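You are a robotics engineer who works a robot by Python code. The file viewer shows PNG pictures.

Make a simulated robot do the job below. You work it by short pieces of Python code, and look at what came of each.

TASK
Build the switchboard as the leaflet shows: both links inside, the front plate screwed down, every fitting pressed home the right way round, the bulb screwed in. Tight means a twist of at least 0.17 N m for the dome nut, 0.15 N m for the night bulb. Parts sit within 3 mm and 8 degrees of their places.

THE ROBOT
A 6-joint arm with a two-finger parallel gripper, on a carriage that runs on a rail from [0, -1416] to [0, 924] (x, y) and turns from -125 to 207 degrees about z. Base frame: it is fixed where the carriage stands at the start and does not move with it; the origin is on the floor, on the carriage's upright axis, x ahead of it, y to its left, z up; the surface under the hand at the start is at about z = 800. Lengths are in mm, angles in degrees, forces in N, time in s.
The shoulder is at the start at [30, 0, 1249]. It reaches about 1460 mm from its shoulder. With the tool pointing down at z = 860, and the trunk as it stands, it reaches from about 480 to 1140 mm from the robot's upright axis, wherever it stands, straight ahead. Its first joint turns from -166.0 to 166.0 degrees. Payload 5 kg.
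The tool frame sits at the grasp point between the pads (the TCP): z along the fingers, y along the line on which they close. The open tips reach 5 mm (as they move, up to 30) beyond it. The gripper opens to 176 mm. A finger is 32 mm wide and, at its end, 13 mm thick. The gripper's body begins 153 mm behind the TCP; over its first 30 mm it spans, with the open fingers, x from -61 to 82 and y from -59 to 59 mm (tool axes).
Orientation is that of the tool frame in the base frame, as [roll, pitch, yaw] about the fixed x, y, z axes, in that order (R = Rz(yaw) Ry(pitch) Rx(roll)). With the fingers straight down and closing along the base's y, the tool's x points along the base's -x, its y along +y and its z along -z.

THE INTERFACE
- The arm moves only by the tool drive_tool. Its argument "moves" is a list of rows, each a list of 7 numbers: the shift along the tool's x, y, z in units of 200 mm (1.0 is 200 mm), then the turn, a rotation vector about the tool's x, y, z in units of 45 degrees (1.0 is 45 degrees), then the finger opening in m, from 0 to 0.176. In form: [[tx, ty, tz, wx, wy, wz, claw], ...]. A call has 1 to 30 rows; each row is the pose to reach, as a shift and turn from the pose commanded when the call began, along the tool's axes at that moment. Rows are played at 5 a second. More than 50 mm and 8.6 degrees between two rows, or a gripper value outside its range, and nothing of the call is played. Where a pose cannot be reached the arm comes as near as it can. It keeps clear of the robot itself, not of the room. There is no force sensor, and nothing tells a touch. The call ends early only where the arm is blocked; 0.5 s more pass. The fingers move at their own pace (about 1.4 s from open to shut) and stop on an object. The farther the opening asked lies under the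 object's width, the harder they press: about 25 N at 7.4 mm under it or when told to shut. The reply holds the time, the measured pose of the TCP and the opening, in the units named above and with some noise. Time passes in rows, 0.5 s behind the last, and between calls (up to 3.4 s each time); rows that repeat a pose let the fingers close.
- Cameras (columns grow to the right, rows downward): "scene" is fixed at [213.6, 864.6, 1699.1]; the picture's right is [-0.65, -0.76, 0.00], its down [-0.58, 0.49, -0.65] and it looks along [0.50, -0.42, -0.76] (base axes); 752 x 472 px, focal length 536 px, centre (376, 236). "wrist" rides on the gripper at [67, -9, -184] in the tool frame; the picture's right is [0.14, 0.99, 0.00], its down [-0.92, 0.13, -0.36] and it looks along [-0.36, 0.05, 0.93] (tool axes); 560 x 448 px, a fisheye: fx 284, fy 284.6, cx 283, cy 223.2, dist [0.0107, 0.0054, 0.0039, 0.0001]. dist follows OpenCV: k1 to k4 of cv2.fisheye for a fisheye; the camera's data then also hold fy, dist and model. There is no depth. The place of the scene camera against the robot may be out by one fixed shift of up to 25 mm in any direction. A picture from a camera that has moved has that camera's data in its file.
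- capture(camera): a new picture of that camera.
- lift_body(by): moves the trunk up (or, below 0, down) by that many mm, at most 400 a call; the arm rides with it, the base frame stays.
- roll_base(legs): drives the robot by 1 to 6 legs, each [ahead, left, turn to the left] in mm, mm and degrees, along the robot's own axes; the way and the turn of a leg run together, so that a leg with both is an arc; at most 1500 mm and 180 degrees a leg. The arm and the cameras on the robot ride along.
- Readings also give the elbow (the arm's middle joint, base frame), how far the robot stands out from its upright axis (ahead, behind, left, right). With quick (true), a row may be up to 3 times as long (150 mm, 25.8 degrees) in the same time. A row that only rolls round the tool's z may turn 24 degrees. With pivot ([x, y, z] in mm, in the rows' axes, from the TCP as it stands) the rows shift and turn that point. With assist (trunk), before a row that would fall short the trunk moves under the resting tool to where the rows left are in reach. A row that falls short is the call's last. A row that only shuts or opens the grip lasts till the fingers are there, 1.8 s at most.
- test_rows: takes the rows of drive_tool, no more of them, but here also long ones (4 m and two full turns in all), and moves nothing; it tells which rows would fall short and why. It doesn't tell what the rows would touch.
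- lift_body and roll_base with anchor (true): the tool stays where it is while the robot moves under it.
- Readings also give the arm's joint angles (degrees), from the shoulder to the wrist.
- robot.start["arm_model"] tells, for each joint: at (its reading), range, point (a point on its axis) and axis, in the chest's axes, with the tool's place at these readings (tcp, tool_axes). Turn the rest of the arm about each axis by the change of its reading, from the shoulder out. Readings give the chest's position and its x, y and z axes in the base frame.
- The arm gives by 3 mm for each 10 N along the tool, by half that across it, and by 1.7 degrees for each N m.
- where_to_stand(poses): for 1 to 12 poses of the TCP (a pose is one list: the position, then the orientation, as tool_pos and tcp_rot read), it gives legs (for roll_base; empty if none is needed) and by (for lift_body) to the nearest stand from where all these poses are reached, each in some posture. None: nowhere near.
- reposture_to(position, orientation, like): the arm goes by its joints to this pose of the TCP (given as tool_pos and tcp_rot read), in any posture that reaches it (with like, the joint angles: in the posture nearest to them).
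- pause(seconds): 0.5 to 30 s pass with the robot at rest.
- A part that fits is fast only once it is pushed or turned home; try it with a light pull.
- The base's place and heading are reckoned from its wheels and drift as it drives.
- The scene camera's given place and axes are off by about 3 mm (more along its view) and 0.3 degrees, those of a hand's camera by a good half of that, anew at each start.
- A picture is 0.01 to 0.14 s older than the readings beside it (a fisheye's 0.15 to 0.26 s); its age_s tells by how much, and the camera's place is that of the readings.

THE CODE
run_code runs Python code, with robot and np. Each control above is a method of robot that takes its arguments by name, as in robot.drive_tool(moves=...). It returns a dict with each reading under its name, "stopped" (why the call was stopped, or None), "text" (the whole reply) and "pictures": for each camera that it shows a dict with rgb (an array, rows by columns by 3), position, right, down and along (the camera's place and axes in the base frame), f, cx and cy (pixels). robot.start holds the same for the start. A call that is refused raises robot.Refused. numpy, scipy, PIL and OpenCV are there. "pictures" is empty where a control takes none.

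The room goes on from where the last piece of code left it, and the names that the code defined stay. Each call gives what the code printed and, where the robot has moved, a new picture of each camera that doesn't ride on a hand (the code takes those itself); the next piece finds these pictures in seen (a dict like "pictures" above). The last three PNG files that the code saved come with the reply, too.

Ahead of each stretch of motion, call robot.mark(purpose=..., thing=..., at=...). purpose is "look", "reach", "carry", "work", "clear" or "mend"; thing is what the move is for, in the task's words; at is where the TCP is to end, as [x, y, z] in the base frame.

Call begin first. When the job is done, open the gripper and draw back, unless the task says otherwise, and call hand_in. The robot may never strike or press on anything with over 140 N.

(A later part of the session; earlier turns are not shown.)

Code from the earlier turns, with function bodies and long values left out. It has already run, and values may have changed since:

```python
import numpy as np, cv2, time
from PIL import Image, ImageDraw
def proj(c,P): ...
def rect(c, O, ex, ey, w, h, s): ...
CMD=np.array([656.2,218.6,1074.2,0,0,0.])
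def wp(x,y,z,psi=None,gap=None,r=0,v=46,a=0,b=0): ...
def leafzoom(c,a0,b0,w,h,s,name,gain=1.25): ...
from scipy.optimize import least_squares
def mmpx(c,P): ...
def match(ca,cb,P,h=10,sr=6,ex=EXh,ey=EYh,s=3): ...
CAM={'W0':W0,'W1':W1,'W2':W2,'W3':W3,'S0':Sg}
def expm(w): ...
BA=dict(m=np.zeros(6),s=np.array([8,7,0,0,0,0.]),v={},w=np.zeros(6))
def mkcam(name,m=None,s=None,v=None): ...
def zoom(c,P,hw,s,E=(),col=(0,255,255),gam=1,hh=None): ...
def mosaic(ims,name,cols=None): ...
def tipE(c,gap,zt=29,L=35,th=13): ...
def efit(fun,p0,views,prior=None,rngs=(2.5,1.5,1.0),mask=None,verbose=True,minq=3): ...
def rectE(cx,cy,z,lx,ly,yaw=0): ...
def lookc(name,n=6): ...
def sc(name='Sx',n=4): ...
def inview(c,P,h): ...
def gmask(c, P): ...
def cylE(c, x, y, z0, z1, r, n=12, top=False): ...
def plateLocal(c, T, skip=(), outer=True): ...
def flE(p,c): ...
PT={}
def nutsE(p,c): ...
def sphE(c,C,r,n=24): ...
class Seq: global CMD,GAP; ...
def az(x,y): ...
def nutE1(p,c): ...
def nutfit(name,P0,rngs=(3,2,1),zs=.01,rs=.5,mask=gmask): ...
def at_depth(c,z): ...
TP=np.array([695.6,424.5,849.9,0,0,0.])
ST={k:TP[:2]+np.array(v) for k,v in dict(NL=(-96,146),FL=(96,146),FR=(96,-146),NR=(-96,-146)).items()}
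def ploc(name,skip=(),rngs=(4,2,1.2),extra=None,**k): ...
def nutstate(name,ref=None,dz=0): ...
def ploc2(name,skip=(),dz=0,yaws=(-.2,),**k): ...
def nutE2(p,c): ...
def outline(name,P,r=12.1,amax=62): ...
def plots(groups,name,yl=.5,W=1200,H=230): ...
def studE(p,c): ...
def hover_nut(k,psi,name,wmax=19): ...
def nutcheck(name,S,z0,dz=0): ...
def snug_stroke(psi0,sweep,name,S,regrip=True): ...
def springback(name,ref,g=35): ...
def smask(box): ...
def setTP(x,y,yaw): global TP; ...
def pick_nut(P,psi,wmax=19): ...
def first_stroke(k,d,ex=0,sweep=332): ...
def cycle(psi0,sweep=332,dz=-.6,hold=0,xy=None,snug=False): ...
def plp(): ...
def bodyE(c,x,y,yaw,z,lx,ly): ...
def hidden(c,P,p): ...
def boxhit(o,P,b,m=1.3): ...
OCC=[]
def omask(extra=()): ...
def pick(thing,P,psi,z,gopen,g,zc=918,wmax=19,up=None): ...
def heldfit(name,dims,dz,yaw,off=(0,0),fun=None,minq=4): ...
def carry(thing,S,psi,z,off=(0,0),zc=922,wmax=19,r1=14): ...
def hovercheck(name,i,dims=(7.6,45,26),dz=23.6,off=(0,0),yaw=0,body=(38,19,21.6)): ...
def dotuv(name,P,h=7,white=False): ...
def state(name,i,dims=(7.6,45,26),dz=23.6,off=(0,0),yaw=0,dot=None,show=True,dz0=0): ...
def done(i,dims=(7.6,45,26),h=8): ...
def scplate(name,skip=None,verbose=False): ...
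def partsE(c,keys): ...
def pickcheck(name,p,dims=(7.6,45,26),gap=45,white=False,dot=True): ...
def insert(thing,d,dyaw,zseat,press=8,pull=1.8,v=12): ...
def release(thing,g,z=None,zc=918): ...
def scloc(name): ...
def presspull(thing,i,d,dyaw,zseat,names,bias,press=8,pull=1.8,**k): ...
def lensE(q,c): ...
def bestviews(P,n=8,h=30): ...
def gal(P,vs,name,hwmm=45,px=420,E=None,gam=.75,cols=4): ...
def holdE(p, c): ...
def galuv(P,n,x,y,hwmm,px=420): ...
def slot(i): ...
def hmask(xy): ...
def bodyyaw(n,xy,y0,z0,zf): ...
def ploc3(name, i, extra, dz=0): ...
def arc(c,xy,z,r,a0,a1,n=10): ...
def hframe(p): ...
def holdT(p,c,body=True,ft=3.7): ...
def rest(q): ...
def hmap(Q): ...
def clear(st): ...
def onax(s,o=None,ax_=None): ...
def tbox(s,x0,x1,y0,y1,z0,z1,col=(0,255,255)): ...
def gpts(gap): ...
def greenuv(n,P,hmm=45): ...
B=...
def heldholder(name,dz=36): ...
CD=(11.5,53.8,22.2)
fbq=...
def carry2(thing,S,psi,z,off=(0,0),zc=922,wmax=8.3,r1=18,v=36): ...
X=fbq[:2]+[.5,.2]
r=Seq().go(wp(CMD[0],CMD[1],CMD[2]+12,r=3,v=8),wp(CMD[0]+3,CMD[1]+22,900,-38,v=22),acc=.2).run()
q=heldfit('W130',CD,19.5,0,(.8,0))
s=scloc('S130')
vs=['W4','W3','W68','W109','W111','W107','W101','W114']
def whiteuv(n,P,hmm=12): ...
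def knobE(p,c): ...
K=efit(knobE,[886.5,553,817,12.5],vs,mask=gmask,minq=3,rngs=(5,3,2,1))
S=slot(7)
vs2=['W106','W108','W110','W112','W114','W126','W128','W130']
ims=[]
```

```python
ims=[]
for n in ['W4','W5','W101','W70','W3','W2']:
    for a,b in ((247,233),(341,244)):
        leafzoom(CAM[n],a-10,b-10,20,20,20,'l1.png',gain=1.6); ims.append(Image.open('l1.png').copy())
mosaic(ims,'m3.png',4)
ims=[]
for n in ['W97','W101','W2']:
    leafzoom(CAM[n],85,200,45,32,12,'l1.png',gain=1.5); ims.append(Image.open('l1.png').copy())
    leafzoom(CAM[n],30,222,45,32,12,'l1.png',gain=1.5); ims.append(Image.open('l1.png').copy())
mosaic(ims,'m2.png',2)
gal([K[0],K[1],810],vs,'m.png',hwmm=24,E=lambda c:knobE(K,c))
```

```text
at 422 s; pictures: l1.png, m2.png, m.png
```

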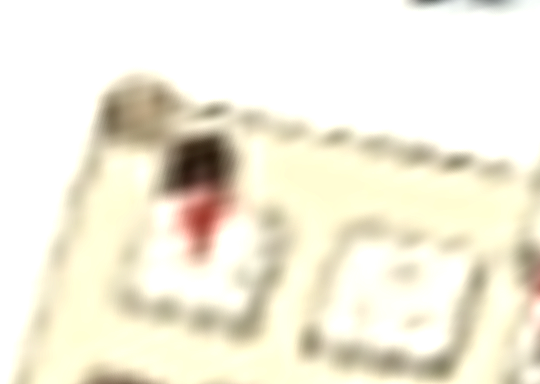

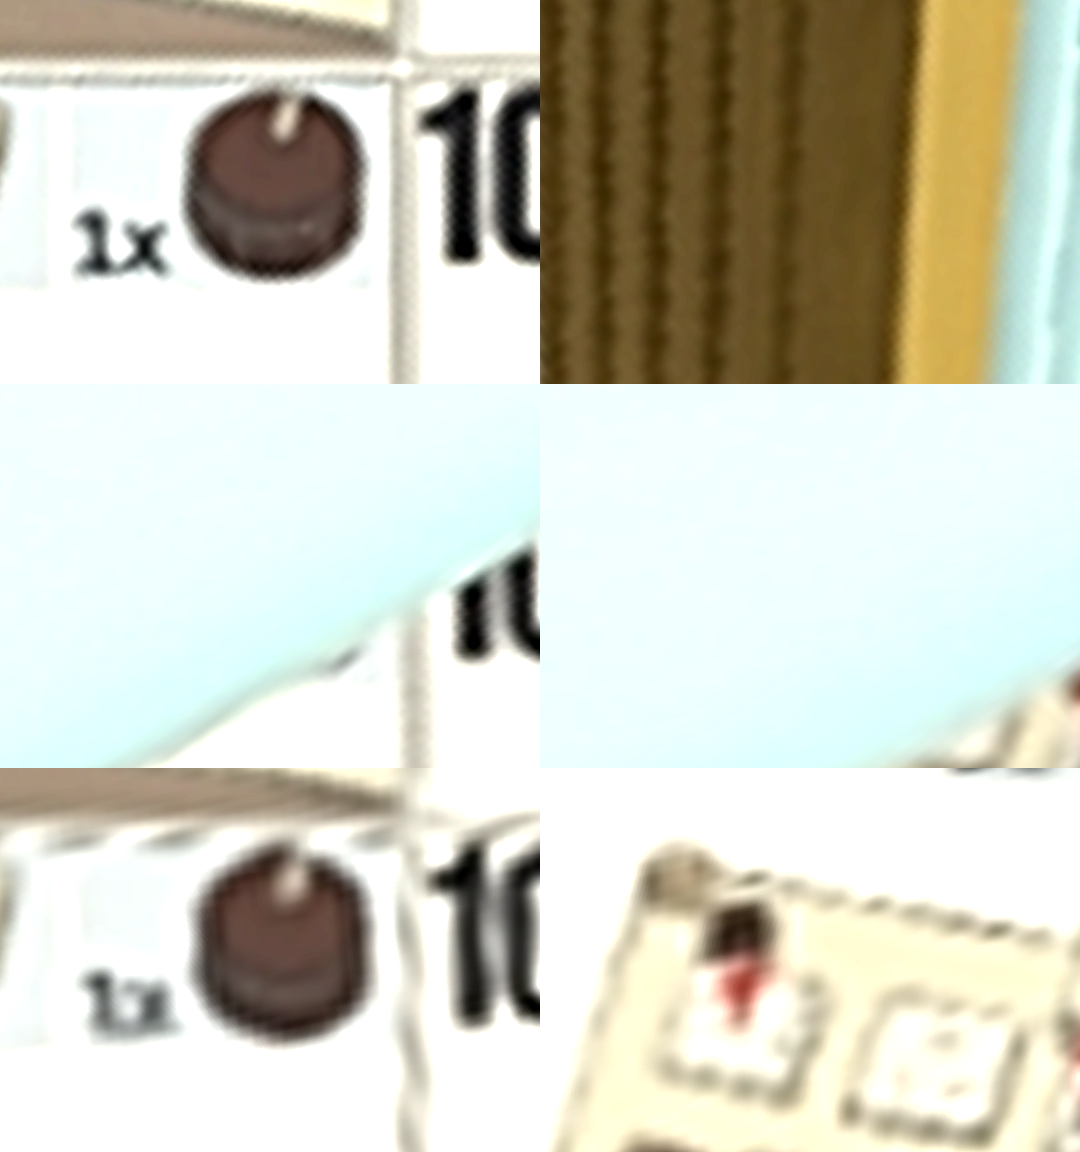

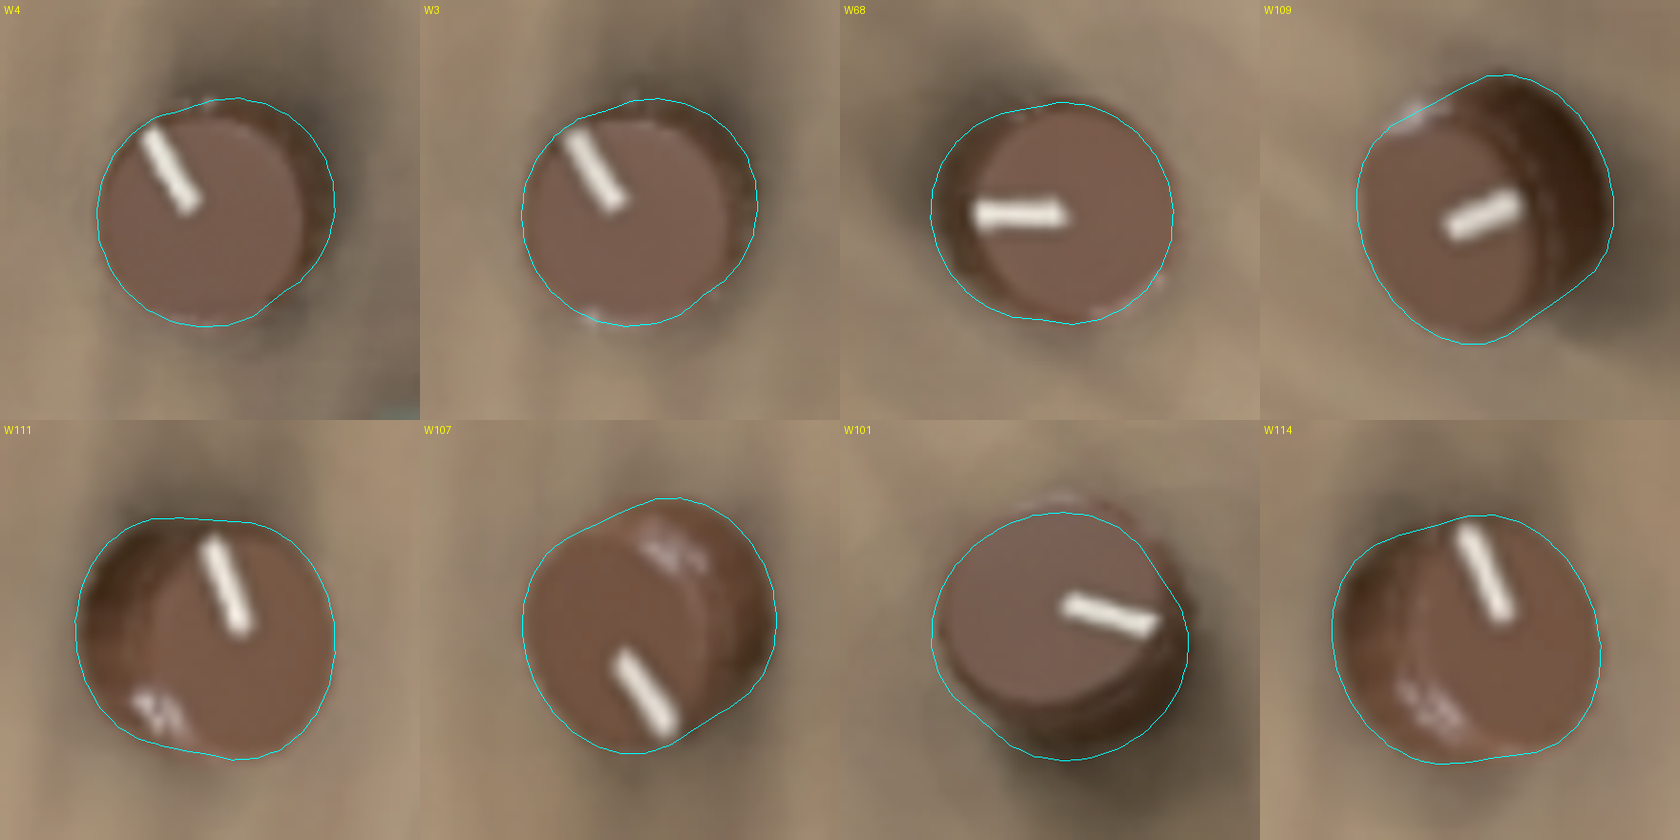

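View /workdir/runs/start0/m3.png

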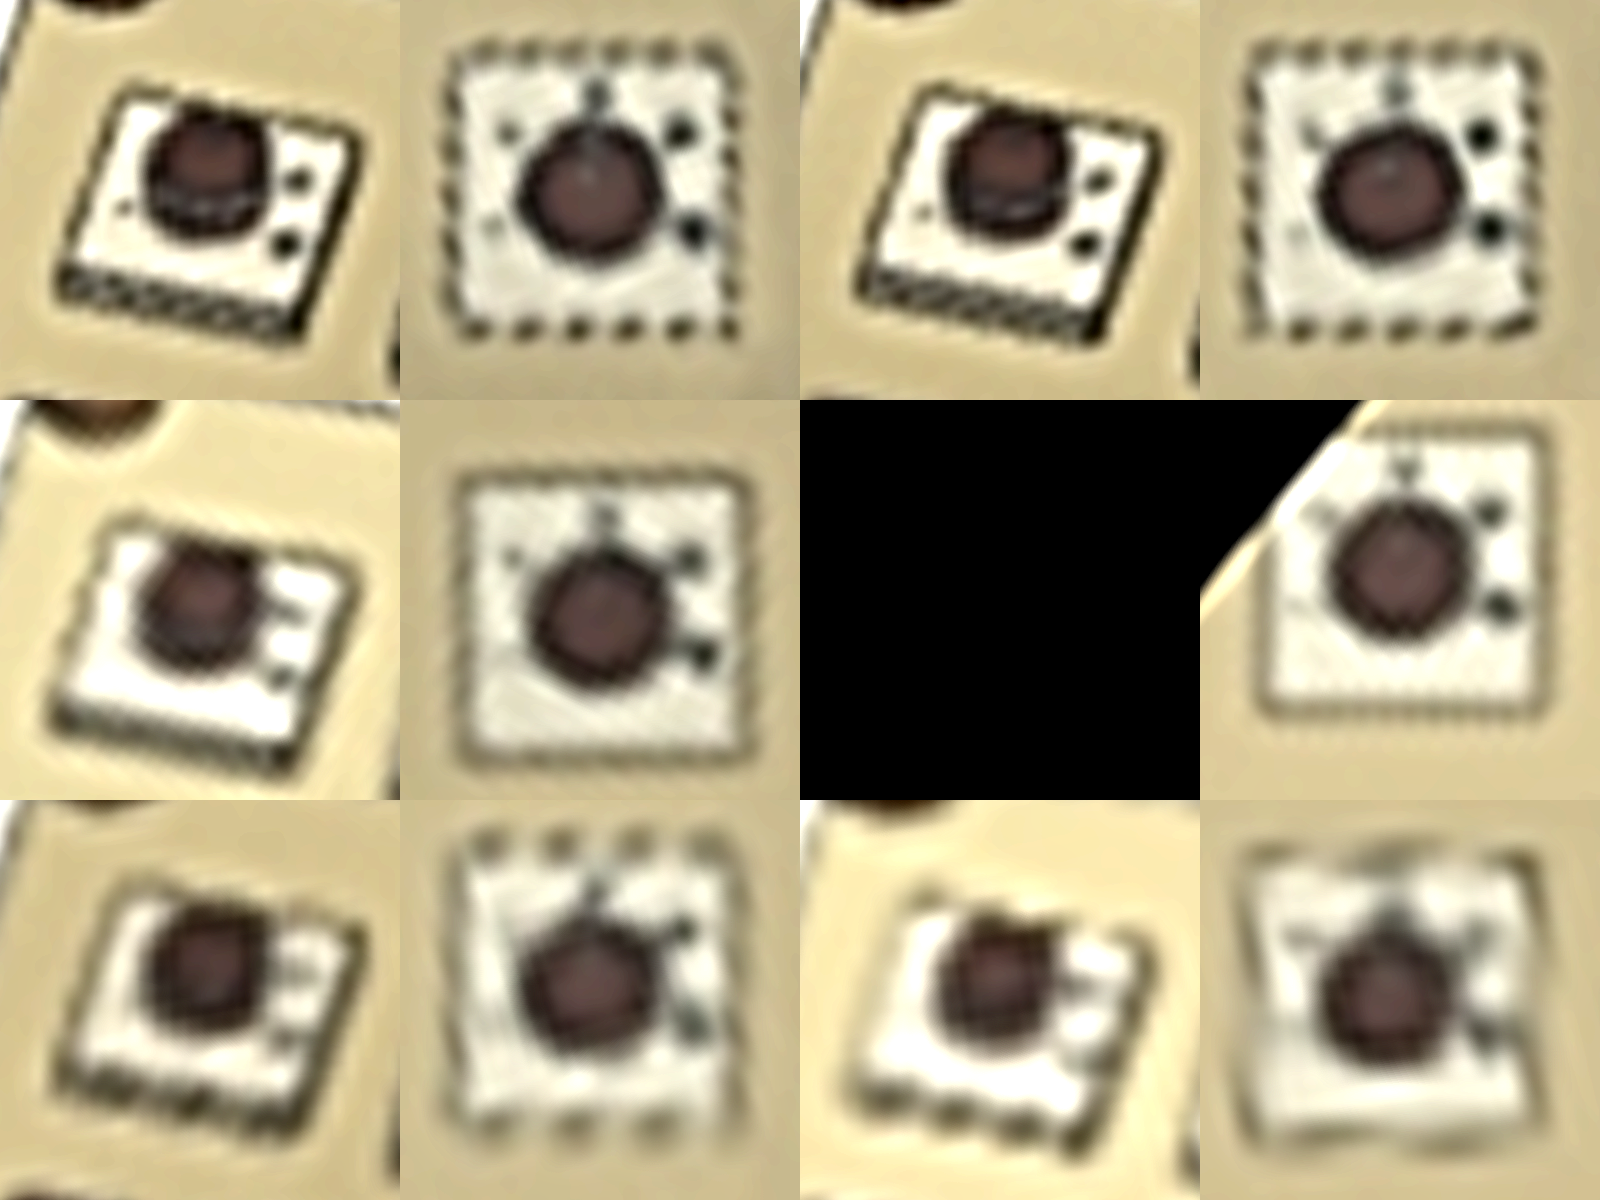

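```python
def pointer(n,xy,z):
    c=CAM[n]; s=8; im=rect(c,[xy[0]+15,xy[1]+15,z],[0,-1,0],[-1,0,0],30,30,s).astype(float).min(2)
    yy,xx=np.mgrid[:im.shape[0],:im.shape[1]]; X=15-(yy+.5)/s; Y=15-(xx+.5)/s; m=np.hypot(X,Y)<10.5
    w=np.clip(im-(np.median(im[m])+.5*(im[m].max()-np.median(im[m]))),0,None)*m
    mu=np.array([(w*X).sum(),(w*Y).sum()])/w.sum(); D=np.stack([X-mu[0],Y-mu[1]],-1).reshape(-1,2); C=(D*w.reshape(-1,1)).T@D; v=np.linalg.eigh(C)[1][:,1]; v*=np.sign(v@mu)
    return np.degrees(np.arctan2(v[1],v[0])),np.degrees(np.arctan2(mu[1],mu[0]))
for n in ['W4','W3','W68','W111','W107','W114','W66','W110']: print(n,np.round(pointer(n,K[:2],815),1))
S=slot(7)
sh=efit(lambda p,c:cylE(c,p[0],p[1],858,p[2],p[3],n=6),[*S,867,3.2],['W108','W110','W112','W114','W126','W128','W130'],mask=gmask,minq=6,rngs=(2,1.5,1)); print(sh[:2]-S)
gal([S[0],S[1],863],vs2,'m2.png',hwmm=14,gam=1.3,E=lambda c:cylE(c,sh[0],sh[1],858,sh[2],sh[3]))
```

```text
W4 [127.7 133.4]
W3 [128.1 132.6]
W68 [126.  127.9]
W111 [128.2 124.3]
W107 [129.4 125.2]
W114 [127.7 120.6]
W66 [127.5 129. ]
W110 [128.1 123.9]
fit [729.47 531.87 866.26   2.17] sd [0.06 0.08 0.25 0.05] [(10, 0.65), (10, 0.18), (11, 0.28), (12, 0.31), (13, 0.43), (13, 0.31), (15, 0.37)]
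[-0.3  0.2]
at 422 s; pictures: m2.png
```

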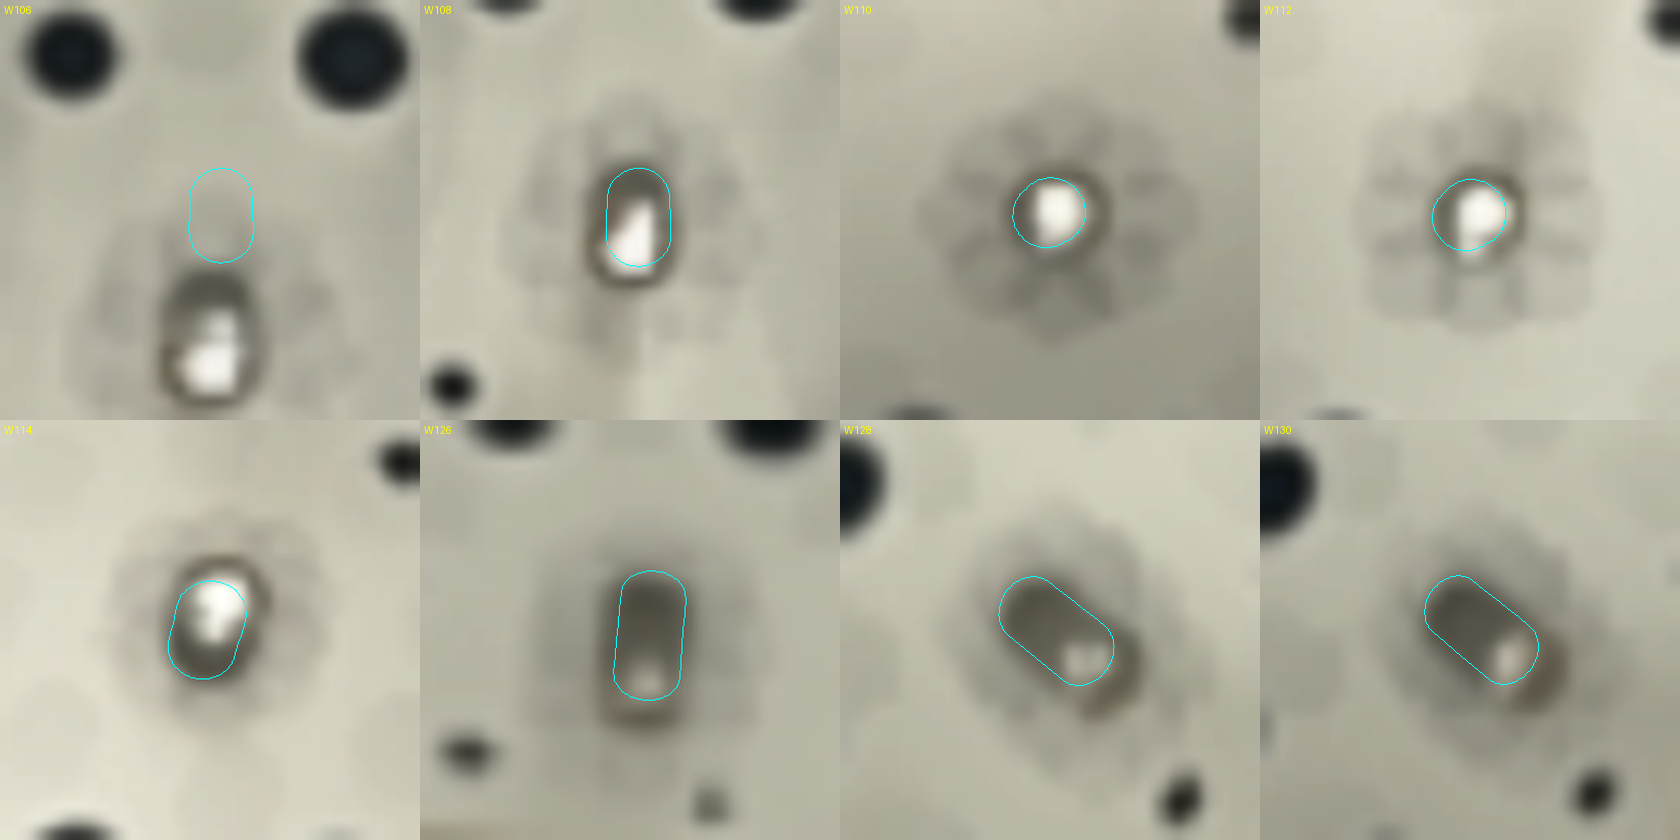

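```python
SH=np.array([730.0,531.8])
release('fuse carrier',32); S=slot(9); OCC.append((S[0],S[1],0,849,878,54,22))
robot.mark(purpose='reach',thing='knob',at=[K[0],K[1],832.5])
Seq().go(wp(CMD[0],CMD[1],922,CMD[3],r=8),wp(K[0],K[1],922,128,gap=39,r=30),wp(K[0],K[1],850,128,r=5,v=30),wp(K[0],K[1],832.5,128,v=10),wmax=19).grip(10).hold(1).run(quick=True)
c=lookc('W131')
q=efit(lambda u,c:knobE(np.r_[u,K[2:]],c),K[:2],['W131'],minq=3,rngs=(2.5,1.5,1))
print('held',c['toolR'].T@(np.r_[q[:2],K[2]]-c['toolp']),pointer('W131',q,815))
mosaic([zoom('W131',[*q,812],40,10,knobE(np.r_[q,K[2:]],c)+tipE(c,25,29.5),gam=.7),zoom('W131',[*q,812],200,2)],'m.png')
sc('S131',8); print(scplate('S131'))
```

```text
rows 14 t 426.4 cmd [890.5 550.6 832.5 128.    0.    0. ] err [-0.5 -2.   0.7] rot err [-0.1  0.  -0. ] gap 26.1 J [-9.2, 48.6, 0.0, 88.2, -0.1, 43.3, -118.8] chest z 1079.5
fit [890.75 551.73] sd [0.1 0.1] [(20, 0.34)]
held [-0.7 -0.9 17.9] (np.float64(126.06249582538929), np.float64(138.9223529123149))
[695.3 423.5   0.1]
at 426 s; pictures: scene, m.png
```

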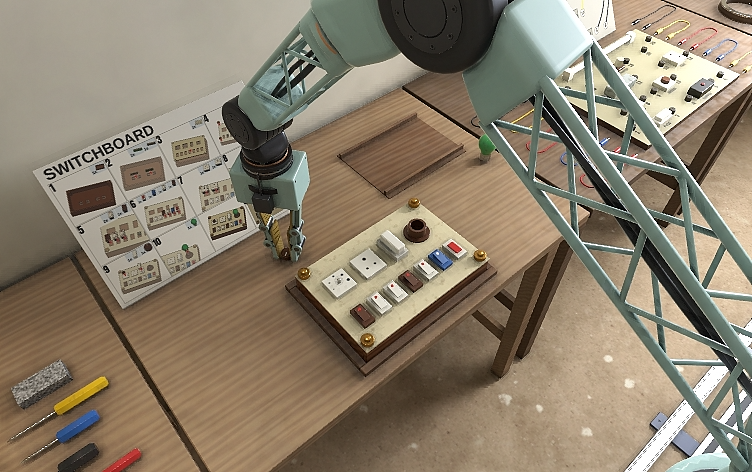

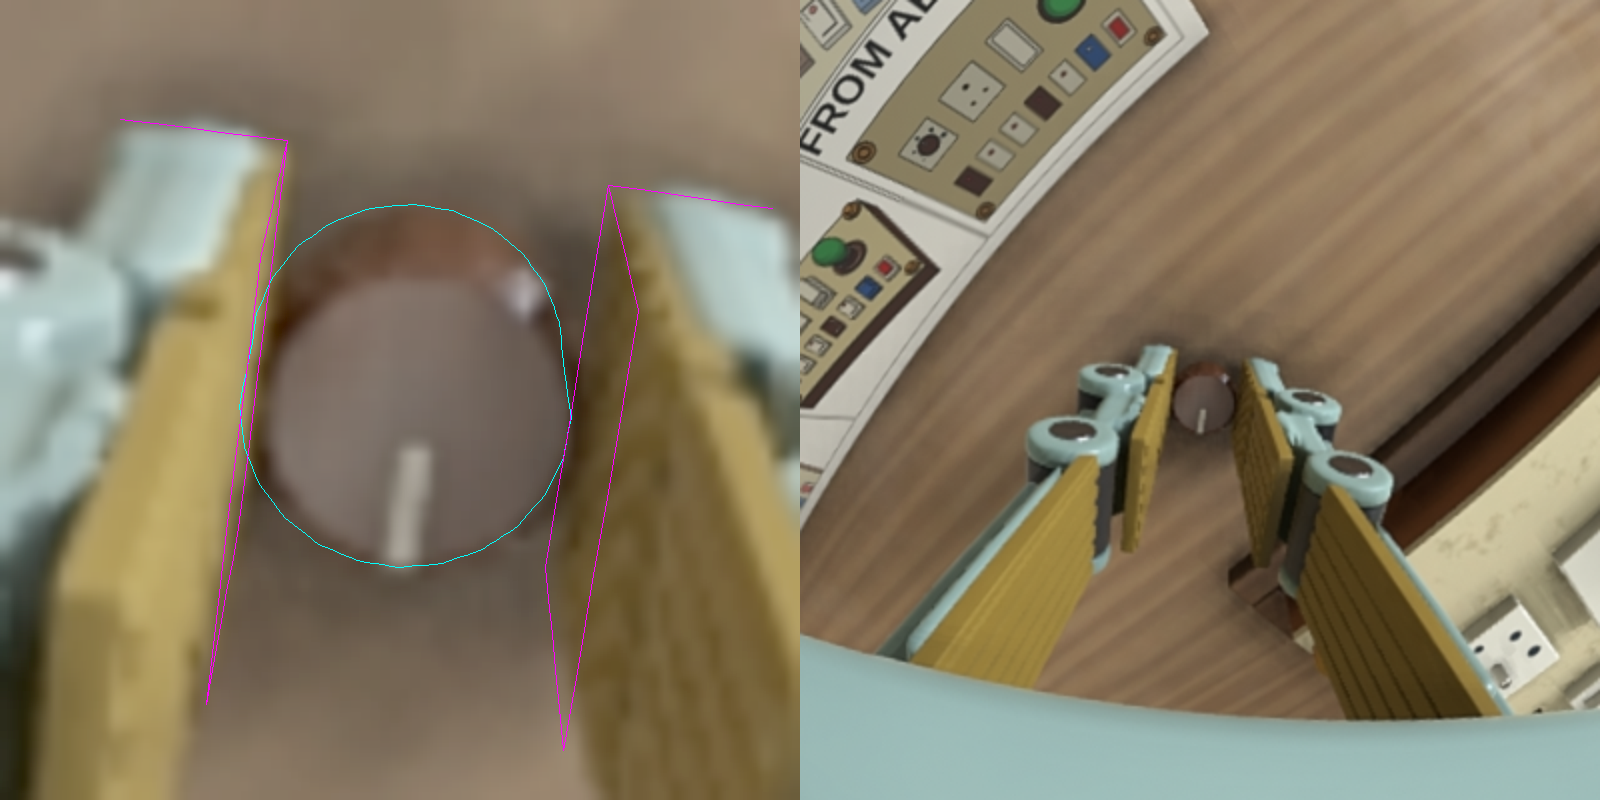

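```python
X=SH+[-.7,0]
robot.mark(purpose='carry',thing='knob',at=[X[0],X[1],890.3])
Seq().go(wp(CMD[0],CMD[1],CMD[2]+12,r=3,v=8),wp(CMD[0]-4,CMD[1],914,110,r=25,v=26),wp(X[0],X[1],914,1.5,r=6,v=30),wp(X[0],X[1],904,1.5,v=6),acc=.25,wmax=17).hold(2).run(quick=True)
c=lookc('W132'); P=c['toolp']+c['toolR']@[-.7,0,17.9]
c=ploc3('W132',None,[(P[0],P[1],0,P[2]-15,P[2]+1,26,26)])
def kE(u,c): return arc(c,u[:2],P[2],u[2],125,235,8)+arc(c,u[:2],P[2]-14.3,u[3],-55,55,8)+arc(c,u[:2],P[2],u[2]-.6,-50,50,8)*0
q=efit(kE,[*P[:2],12.2,12.6],['W132'],prior=[3,3,.3,.3],minq=4,rngs=(2.5,1.5,1))
print('held',c['toolR'].T@(np.r_[q[:2],P[2]]-c['toolp']),'to go',SH-q[:2],pointer('W132',q,P[2]+.3))
E=[(a,b,(255,255,0)) for a,b in plateLocal(c,TP,tuple(range(11)))+cylE(c,*SH,858,868,3.2)+rectE(*SH,857.9,49,49,.2)]
mosaic([zoom('W132',[*q[:2],875],45,9,kE(q,c)+E,gam=.8),zoom('W132',[*q[:2],875],195,2,E)],'m.png')
```

```text
rows 16 t 429.7 cmd [729.3 531.8 904.    1.5   0.    0. ] err [ 0.8 -1.2  0.6] rot err [-0.1 -0.  -0.1] gap 26.1 J [-9.9, 34.0, 0.0, 110.6, -0.2, 35.4, 8.4] chest z 1079.5
W132 380 edge pts, med 0.10 corr [ 0.31 -0.38 -0.62 -0.05 -0.01  0.16]
fit [730.42 531.67  12.24  12.55] sd [0.24 0.13 0.2  0.21] [(15, 0.14)]
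held [-0.8  0.2 17.3] to go [-0.4  0.1] (np.float64(-0.16846989530837106), np.float64(1.0027184086248515))
at 430 s; pictures: scene, m.png
```

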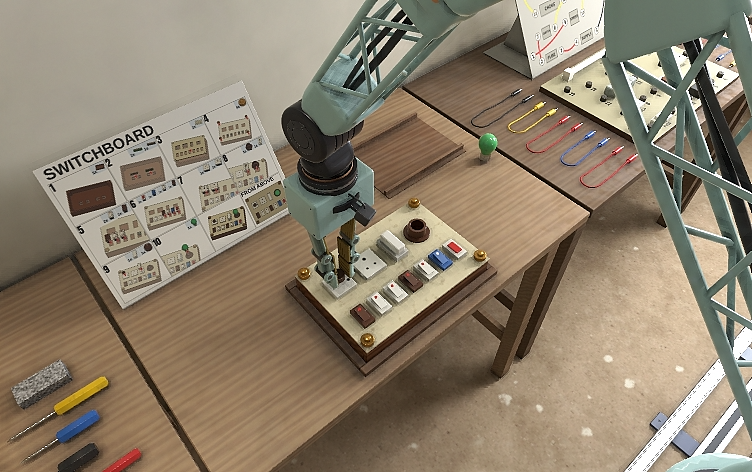

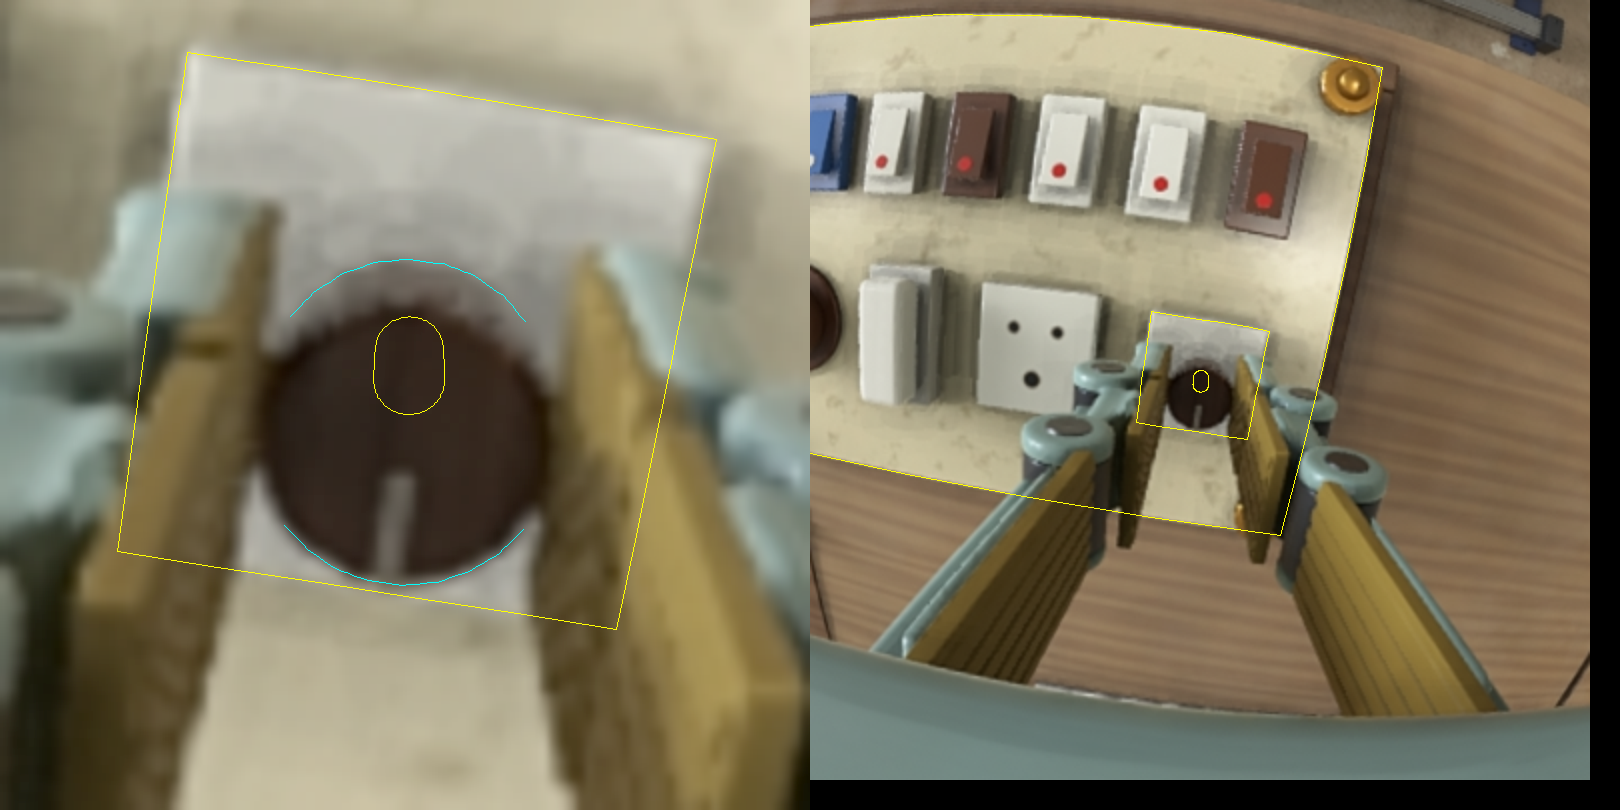

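```python
X,Y=CMD[0]-.3,CMD[1]+.1
robot.mark(purpose='work',thing='knob',at=[X,Y,890.8])
Seq().go(wp(X,Y,903,r=.8,v=3),wp(X,Y,895,v=4)).hold(1).run()
hb=[(SH[0],SH[1],0,858,882,26,26)]
lookc('W133'); c=ploc3('W133',None,hb); print('give',c['toolp'][2]-CMD[2])
if c['toolp'][2]-CMD[2]<2.5:
    Seq().go(wp(X,Y,884,v=4)).hold(2).run()
    lookc('W134'); c=ploc3('W134',None,hb,dz=6); print('tool',c['toolp'],'give',c['toolp'][2]-CMD[2])
    n='W134'
else: n='W133'
P=c['toolp']+c['toolR']@[-.7,0,17.9]
q=efit(kE,[*P[:2],12.2,12.6],[n],prior=[3,3,.3,.3],minq=4,rngs=(2.5,1.5,1)); print('off',q[:2]-SH,'top',P[2],pointer(n,q,P[2]+.3))
mosaic([zoom(n,[*q[:2],868],45,9,kE(q,c),gam=.8),zoom(n,[*q[:2],875],195,2,plateLocal(c,TP,tuple(range(11))))],'m.png')
```

```text
rows 4 t 430.6 cmd [729.  531.9 895.    1.5   0.    0. ] err [-0.1 -1.1  0.1] rot err [-0.1  0.1  0.1] gap 26.1 J [-9.9, 34.6, 0.0, 110.9, -0.2, 34.6, 8.4] chest z 1079.5
W133 390 edge pts, med 0.13 corr [ 0.23 -0.48  1.98 -0.01 -0.16  0.11]
give 1.9759089832015206
rows 5 t 431.7 cmd [729.  531.9 884.    1.5   0.    0. ] err [-0.4 -1.5  5.8] rot err [-0.1 -0.   0.1] gap 26.1 J [-9.9, 35.0, 0.0, 111.0, -0.2, 34.0, 8.3] chest z 1081.2
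W134 399 edge pts, med 0.13 corr [ 0.32 -0.33  5.91  0.01 -0.33  0.13]
tool [729.3 531.6 889.9] give 5.906829068543743
fit [730.37 531.81  12.33  12.66] sd [0.24 0.15 0.2  0.22] [(14, 0.18)]
off [0.4 0. ] top 872.0110990239905 (np.float64(-0.3972850605495024), np.float64(1.3780899580325672))
at 432 s; pictures: scene, m.png
```

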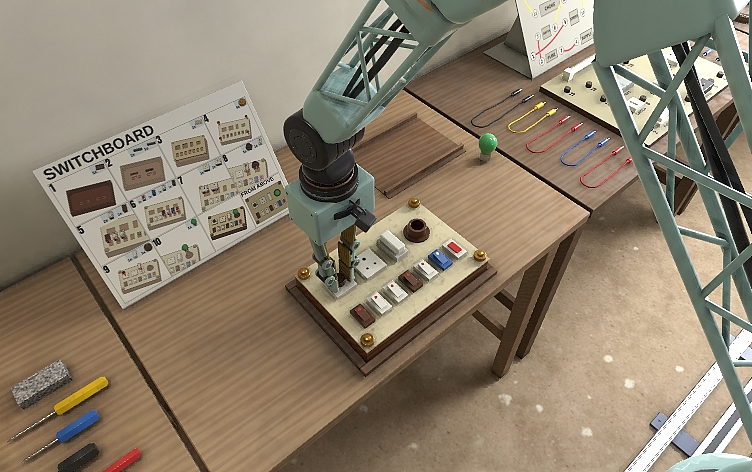

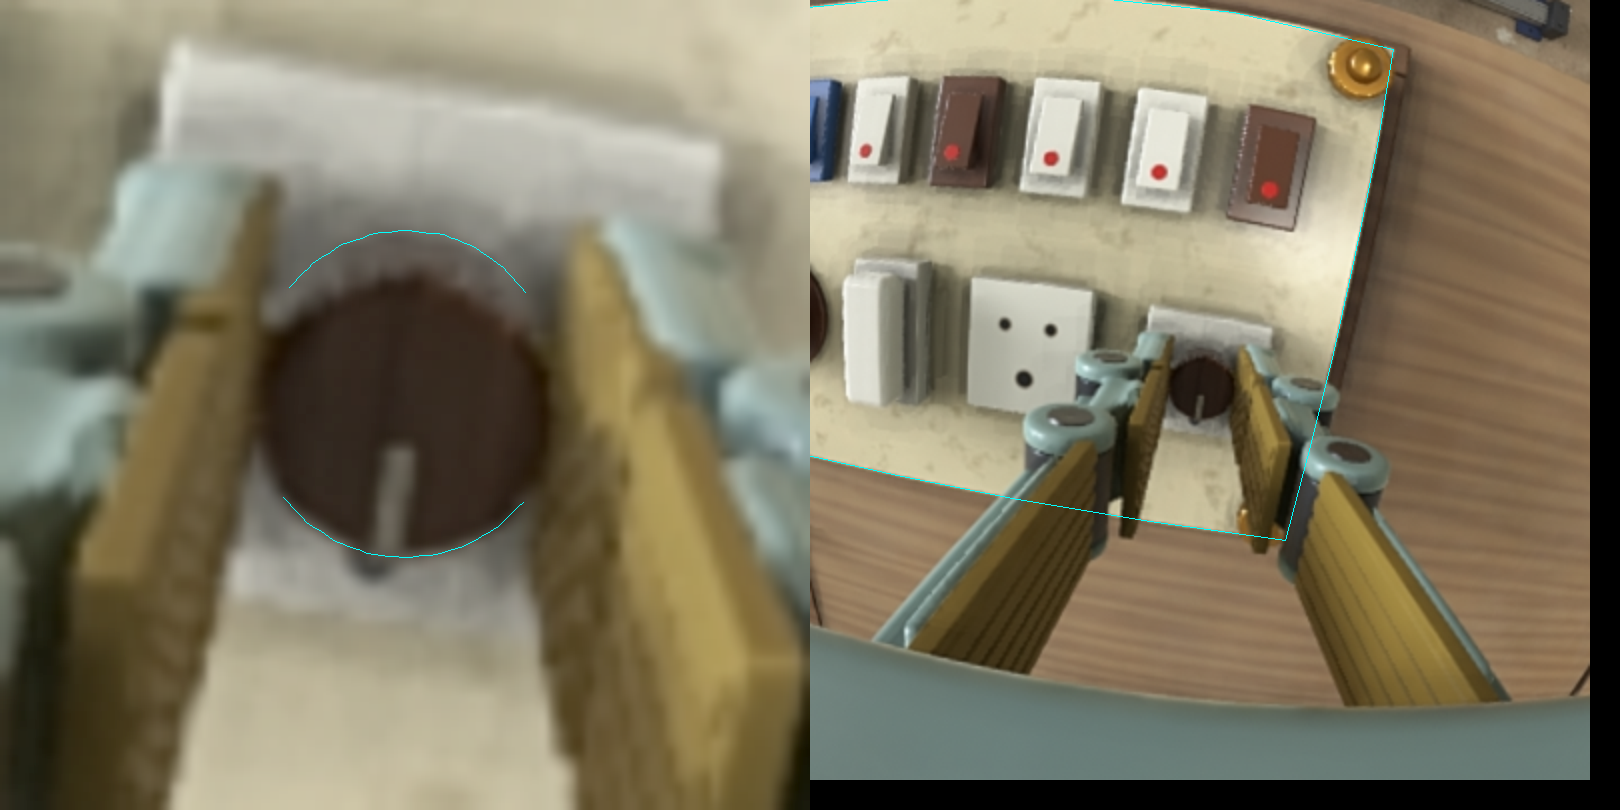

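```python
z1=c['toolp'][2]
Seq().go(wp(CMD[0],CMD[1],891.9,v=7)).hold(2).run()
lookc('W135'); c=ploc3('W135',None,hb,dz=-2); print('rose',c['toolp'][2]-z1,'give',c['toolp'][2]-CMD[2])
sc('S135',12)
def bulbE(p,c): return sphE(c,p[:3],p[3])
for v in ['W117','W119','W27','W26','W120','S135']: print(v,end=' '); efit(lambda u,c:sphE(c,[u[0],u[1],B[2]],u[2]),[B[0],B[1],22.3],[v],minq=5,mask=gmask)
c=CAM['W119']
def prof(c): 
    return sphE(c,B[:3],22.3)+cylE(c,B[0],B[1],800.3,819,13)
mosaic([zoom(n,[B[0],B[1],835],hw,s_,prof(CAM[n]),gam=.8) for n,hw,s_ in (('W119',45,9),('W46',40,10))],'m.png')
```

```text
rows 4 t 432.6 cmd [729.  531.9 891.9   1.5   0.    0. ] err [-0.6 -1.4 -1.6] rot err [-0.1  0.1  0.1] gap 26.1 J [-9.9, 34.8, 0.0, 111.1, -0.2, 34.1, 8.3] chest z 1079.6
W135 397 edge pts, med 0.12 corr [ 0.19 -0.23 -1.47 -0.01 -0.18  0.14]
rose 0.5206050154091599 give -1.472565916047074
W117 fit [827.02   2.14  22.11] sd [0.09 0.07 0.05] [(40, 0.21)]
W119 fit [827.59   1.03  21.95] sd [0.12 0.3  0.1 ] [(20, 0.17)]
W27 fit [827.3    1.21  21.85] sd [0.07 0.08 0.04] [(46, 0.21)]
W26 fit [827.51   1.35  21.96] sd [0.12 0.11 0.08] [(31, 0.17)]
W120 fit [827.09   1.78  22.03] sd [0.12 0.27 0.09] [(20, 0.22)]
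S135 fit [826.73   0.22  22.23] sd [0.39 0.45 0.21] [(23, 0.14)]
at 433 s; pictures: scene, m.png
```

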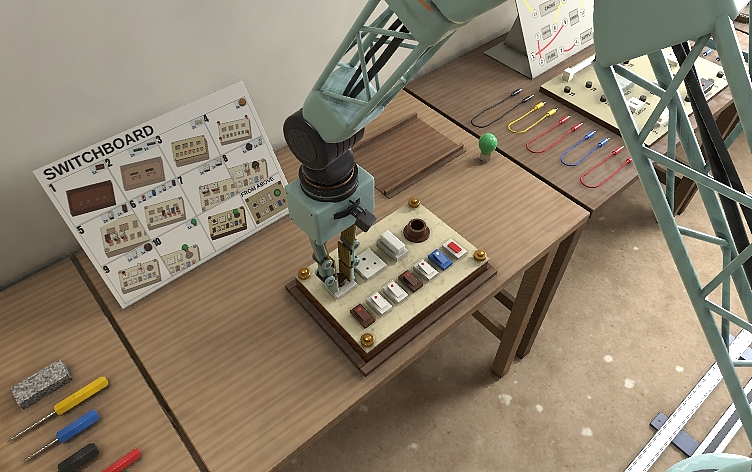

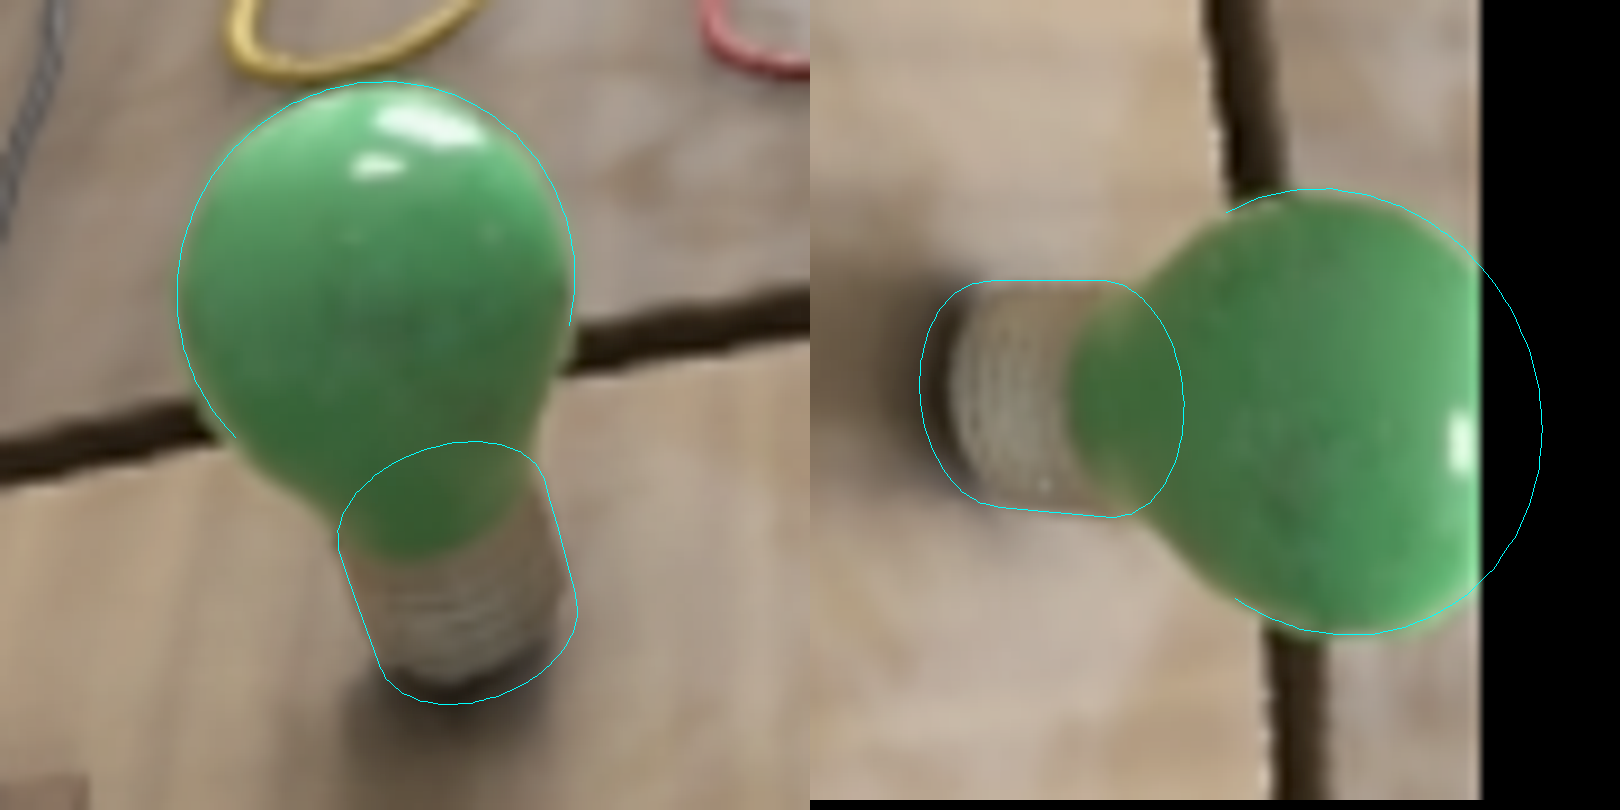

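```python
z2=c['toolp'][2]
Seq().go(wp(CMD[0],CMD[1],893.3,v=4)).hold(2).run()
lookc('W136'); c=ploc3('W136',None,hb,dz=-2); print('rose',c['toolp'][2]-z2,'give',c['toolp'][2]-CMD[2])
for n in ['W132','W134','W135','W136']:
    cc=CAM[n]; print(n,dotuv(n,cc['toolp']+cc['toolR']@[-7.5,0,17.6],h=5,white=True))
```

```text
rows 3 t 433.3 cmd [729.  531.9 893.3   1.5   0.    0. ] err [-0.2 -1.5 -0.9] rot err [-0.1  0.1  0.1] gap 26.1 J [-9.9, 34.6, 0.0, 111.0, -0.2, 34.4, 8.4] chest z 1079.7
W136 391 edge pts, med 0.13 corr [ 0.08 -0.37  0.99  0.04 -0.27  0.12]
rose 30.465147598991962 give 0.992825592286863
W132 [280.3 217.7]
W134 [280.3 217.6]
W135 [280.3 217.7]
W136 [280.3 217.6]
at 433 s; pictures: scene
```

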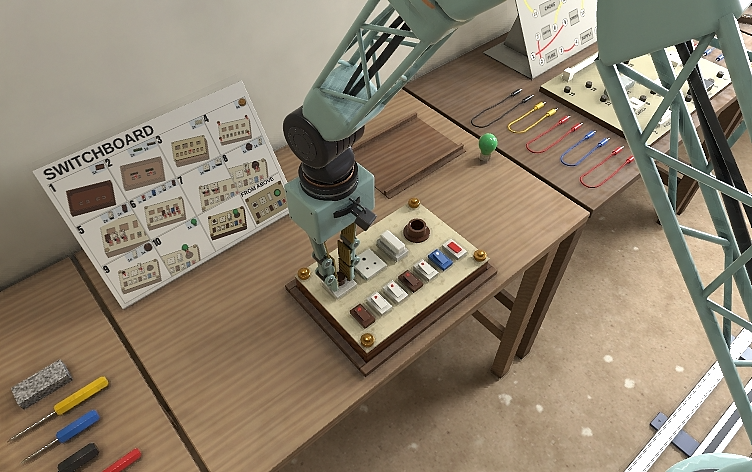

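```python
robot.mark(purpose='mend',thing='knob',at=[CMD[0],CMD[1],890.3])
Seq().go(wp(CMD[0],CMD[1],882.5,v=4)).hold(2).run()
lookc('W137'); c=ploc3('W137',None,hb,dz=6); print('tool',c['toolp'],'give',c['toolp'][2]-CMD[2])
Seq().go(wp(CMD[0],CMD[1],890.9,v=6)).hold(2).run()
lookc('W138'); c=ploc3('W138',None,hb,dz=0); print('tool',c['toolp'],'give',c['toolp'][2]-CMD[2])
for n in ['W137','W138']:
    cc=CAM[n]; print(n,dotuv(n,cc['toolp']+cc['toolR']@[-7.5,0,17.6],h=5,white=True))
```

```text
rows 5 t 434.4 cmd [729.  531.9 882.5   1.5   0.    0. ] err [0.2 0.1 7.9] rot err [-0.1 -0.   0.1] gap 26.1 J [-9.9, 35.0, 0.0, 111.0, -0.2, 33.9, 8.3] chest z 1081.3
W137 395 edge pts, med 0.13 corr [ 0.48 -0.34  7.28  0.03 -0.25  0.14]
tool [729.5 531.6 889.8] give 7.275101389926931
rows 4 t 435.3 cmd [729.  531.9 890.9   1.5   0.    0. ] err [ 0.5 -1.6  0.6] rot err [-0.1  0.1  0.1] gap 26.1 J [-9.9, 34.8, 0.0, 111.0, -0.2, 34.2, 8.4] chest z 1080.0
W138 393 edge pts, med 0.11 corr [ 0.41 -0.29  0.03  0.   -0.23  0.14]
tool [729.4 531.6 890.9] give 0.03050629605991162
W137 [280.3 217.6]
W138 [280.3 217.6]
at 435 s; pictures: scene
```

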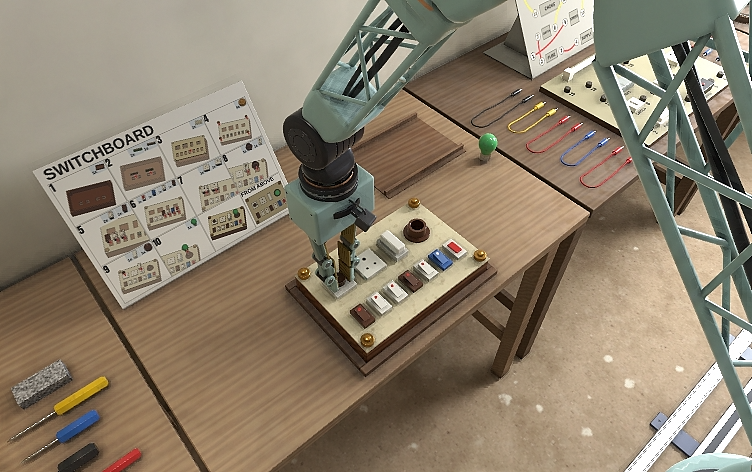

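```python
Ps=[np.r_[slot(i)+[9,0],866.4] for i in range(6)]+[np.r_[slot(8)+d,857.9] for d in ([-11,-9.5],[-11,9.5],[11,0])]+[np.r_[ST['NL'],864]]+[np.r_[slot(i)+d,857.5] for i in range(5) for d in([-22,13],[22,-13])]+[np.r_[slot(9)+[-31,16],862],np.r_[slot(8)+[-27,-25],858],np.r_[slot(8)+[27,-25],858]]
ref='W134'; keep={n:BA['v'][n].copy() for n in ['W132','W133','W134','W135','W136','W137','W138']}
for n in ['W133','W135','W136','W137','W138']:
    BA['v'][n]=keep[n].copy(); CAM[n]=mkcam(n); U=[];Q=[]
    for P in Ps:
        if not(inview(CAM[ref],P,8) and gmask(CAM[ref],P)): continue
        uv,qq=match(CAM[ref],CAM[n],P,7,5)
        if uv is not None and qq>.9: U.append(uv);Q.append(P)
    U=np.array(U);Q=np.array(Q); v0=keep[n]
    v=least_squares(lambda v:np.r_[(proj(mkcam(n,v=v),Q)-U).ravel()/.1,(v-v0)[:3]/4,(v-v0)[3:]/.4],v0,loss='soft_l1').x
    cc=mkcam(n,v=v); print(n,len(Q),'cmd',round(cc['cmd'][2],1),'tool',cc['toolp'],v[3:].round(2),'res %.2f'%np.median(np.linalg.norm(proj(cc,Q)-U,axis=1)))
sc('S138',12)
S=SH
mosaic([zoom(n,[*S,870],26,12,gam=.8) for n in ('S135','S138')],'m.png')
for n in ['S135','S138']: print(scplate(n))
```

```text
W133 21 cmd 895.0 tool [729.3 531.4 897. ] [ 0.  -0.1  0.1] res 0.10
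W135 21 cmd 891.9 tool [729.2 531.7 890.4] [-0.  -0.2  0.1] res 0.05
W136 21 cmd 893.3 tool [729.2 531.5 894.1] [ 0.1 -0.1  0.1] res 0.08
W137 21 cmd 882.5 tool [729.5 531.6 889.8] [ 0.  -0.2  0.1] res 0.05
W138 21 cmd 890.9 tool [729.5 531.6 890.8] [-0.  -0.1  0.1] res 0.07
[695.5 423.5   0.1]
[695.3 423.5   0.1]
at 435 s; pictures: m.png
```

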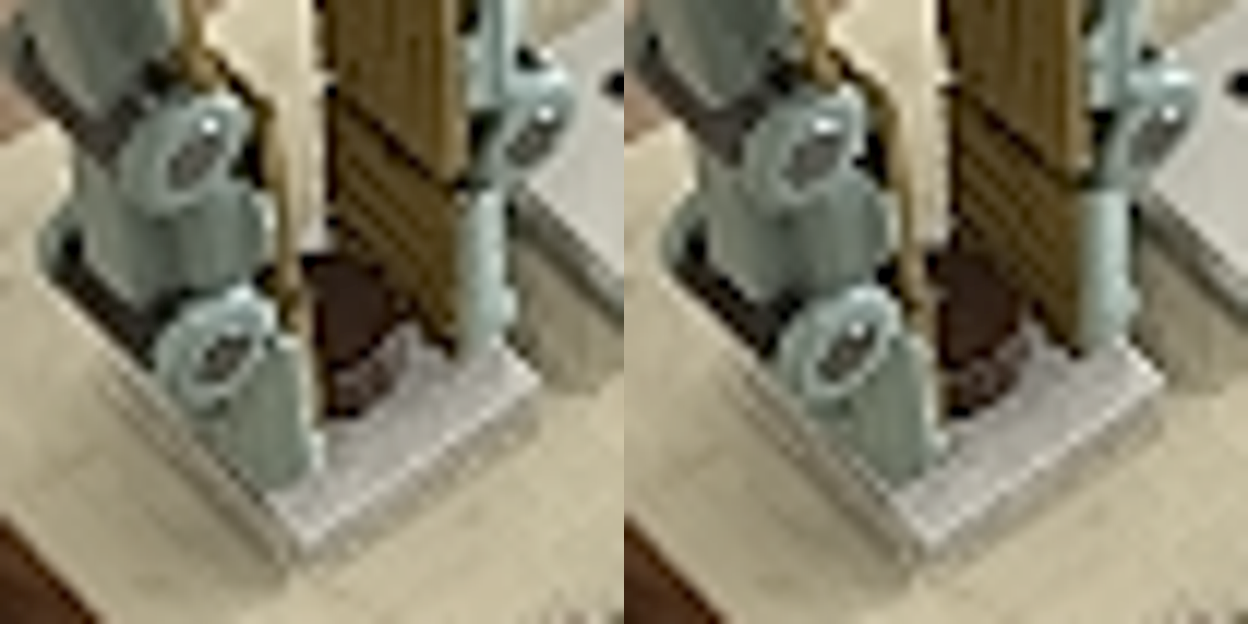

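```python
def relz(n,ref='W134',dz=0):
    BA['v'][n]=BA['v'][ref].copy(); BA['v'][n][2]=dz; CAM[n]=mkcam(n); U=[];Q=[]
    for P in Ps:
        if not(inview(CAM[ref],P,8) and gmask(CAM[ref],P)): continue
        uv,qq=match(CAM[ref],CAM[n],P,7,5)
        if uv is not None and qq>.9: U.append(uv);Q.append(P)
    U=np.array(U);Q=np.array(Q); v0=BA['v'][n].copy()
    v=least_squares(lambda v:np.r_[(proj(mkcam(n,v=v),Q)-U).ravel()/.1,(v-v0)[:3]/4,(v-v0)[3:]/.4],v0,loss='soft_l1').x
    BA['v'][n]=v; CAM[n]=cc=mkcam(n,v=v); print(n,len(Q),'cmd',round(cc['cmd'][2],1),'tool',cc['toolp'].round(2),v[3:].round(2),'res %.2f'%np.median(np.linalg.norm(proj(cc,Q)-U,axis=1)))
    return cc
lookc('W138b'); relz('W138b')
Seq().go(wp(CMD[0],CMD[1],892.1,v=2)).hold(2).run()
lookc('W139'); c=relz('W139',dz=-1)
```

```text
W138b 21 cmd 890.9 tool [729.5 531.6 890.8] [-0.  -0.2  0.1] res 0.06
rows 3 t 436.0 cmd [729.  531.9 892.1   1.5   0.    0. ] err [ 0.1 -0.3 -0.1] rot err [-0.1  0.1  0.1] gap 26.1 J [-9.9, 34.8, 0.0, 111.0, -0.2, 34.3, 8.4] chest z 1080.1
W139 21 cmd 892.1 tool [729.5 531.6 891.9] [-0.  -0.1  0.1] res 0.08
at 436 s; pictures: scene
```

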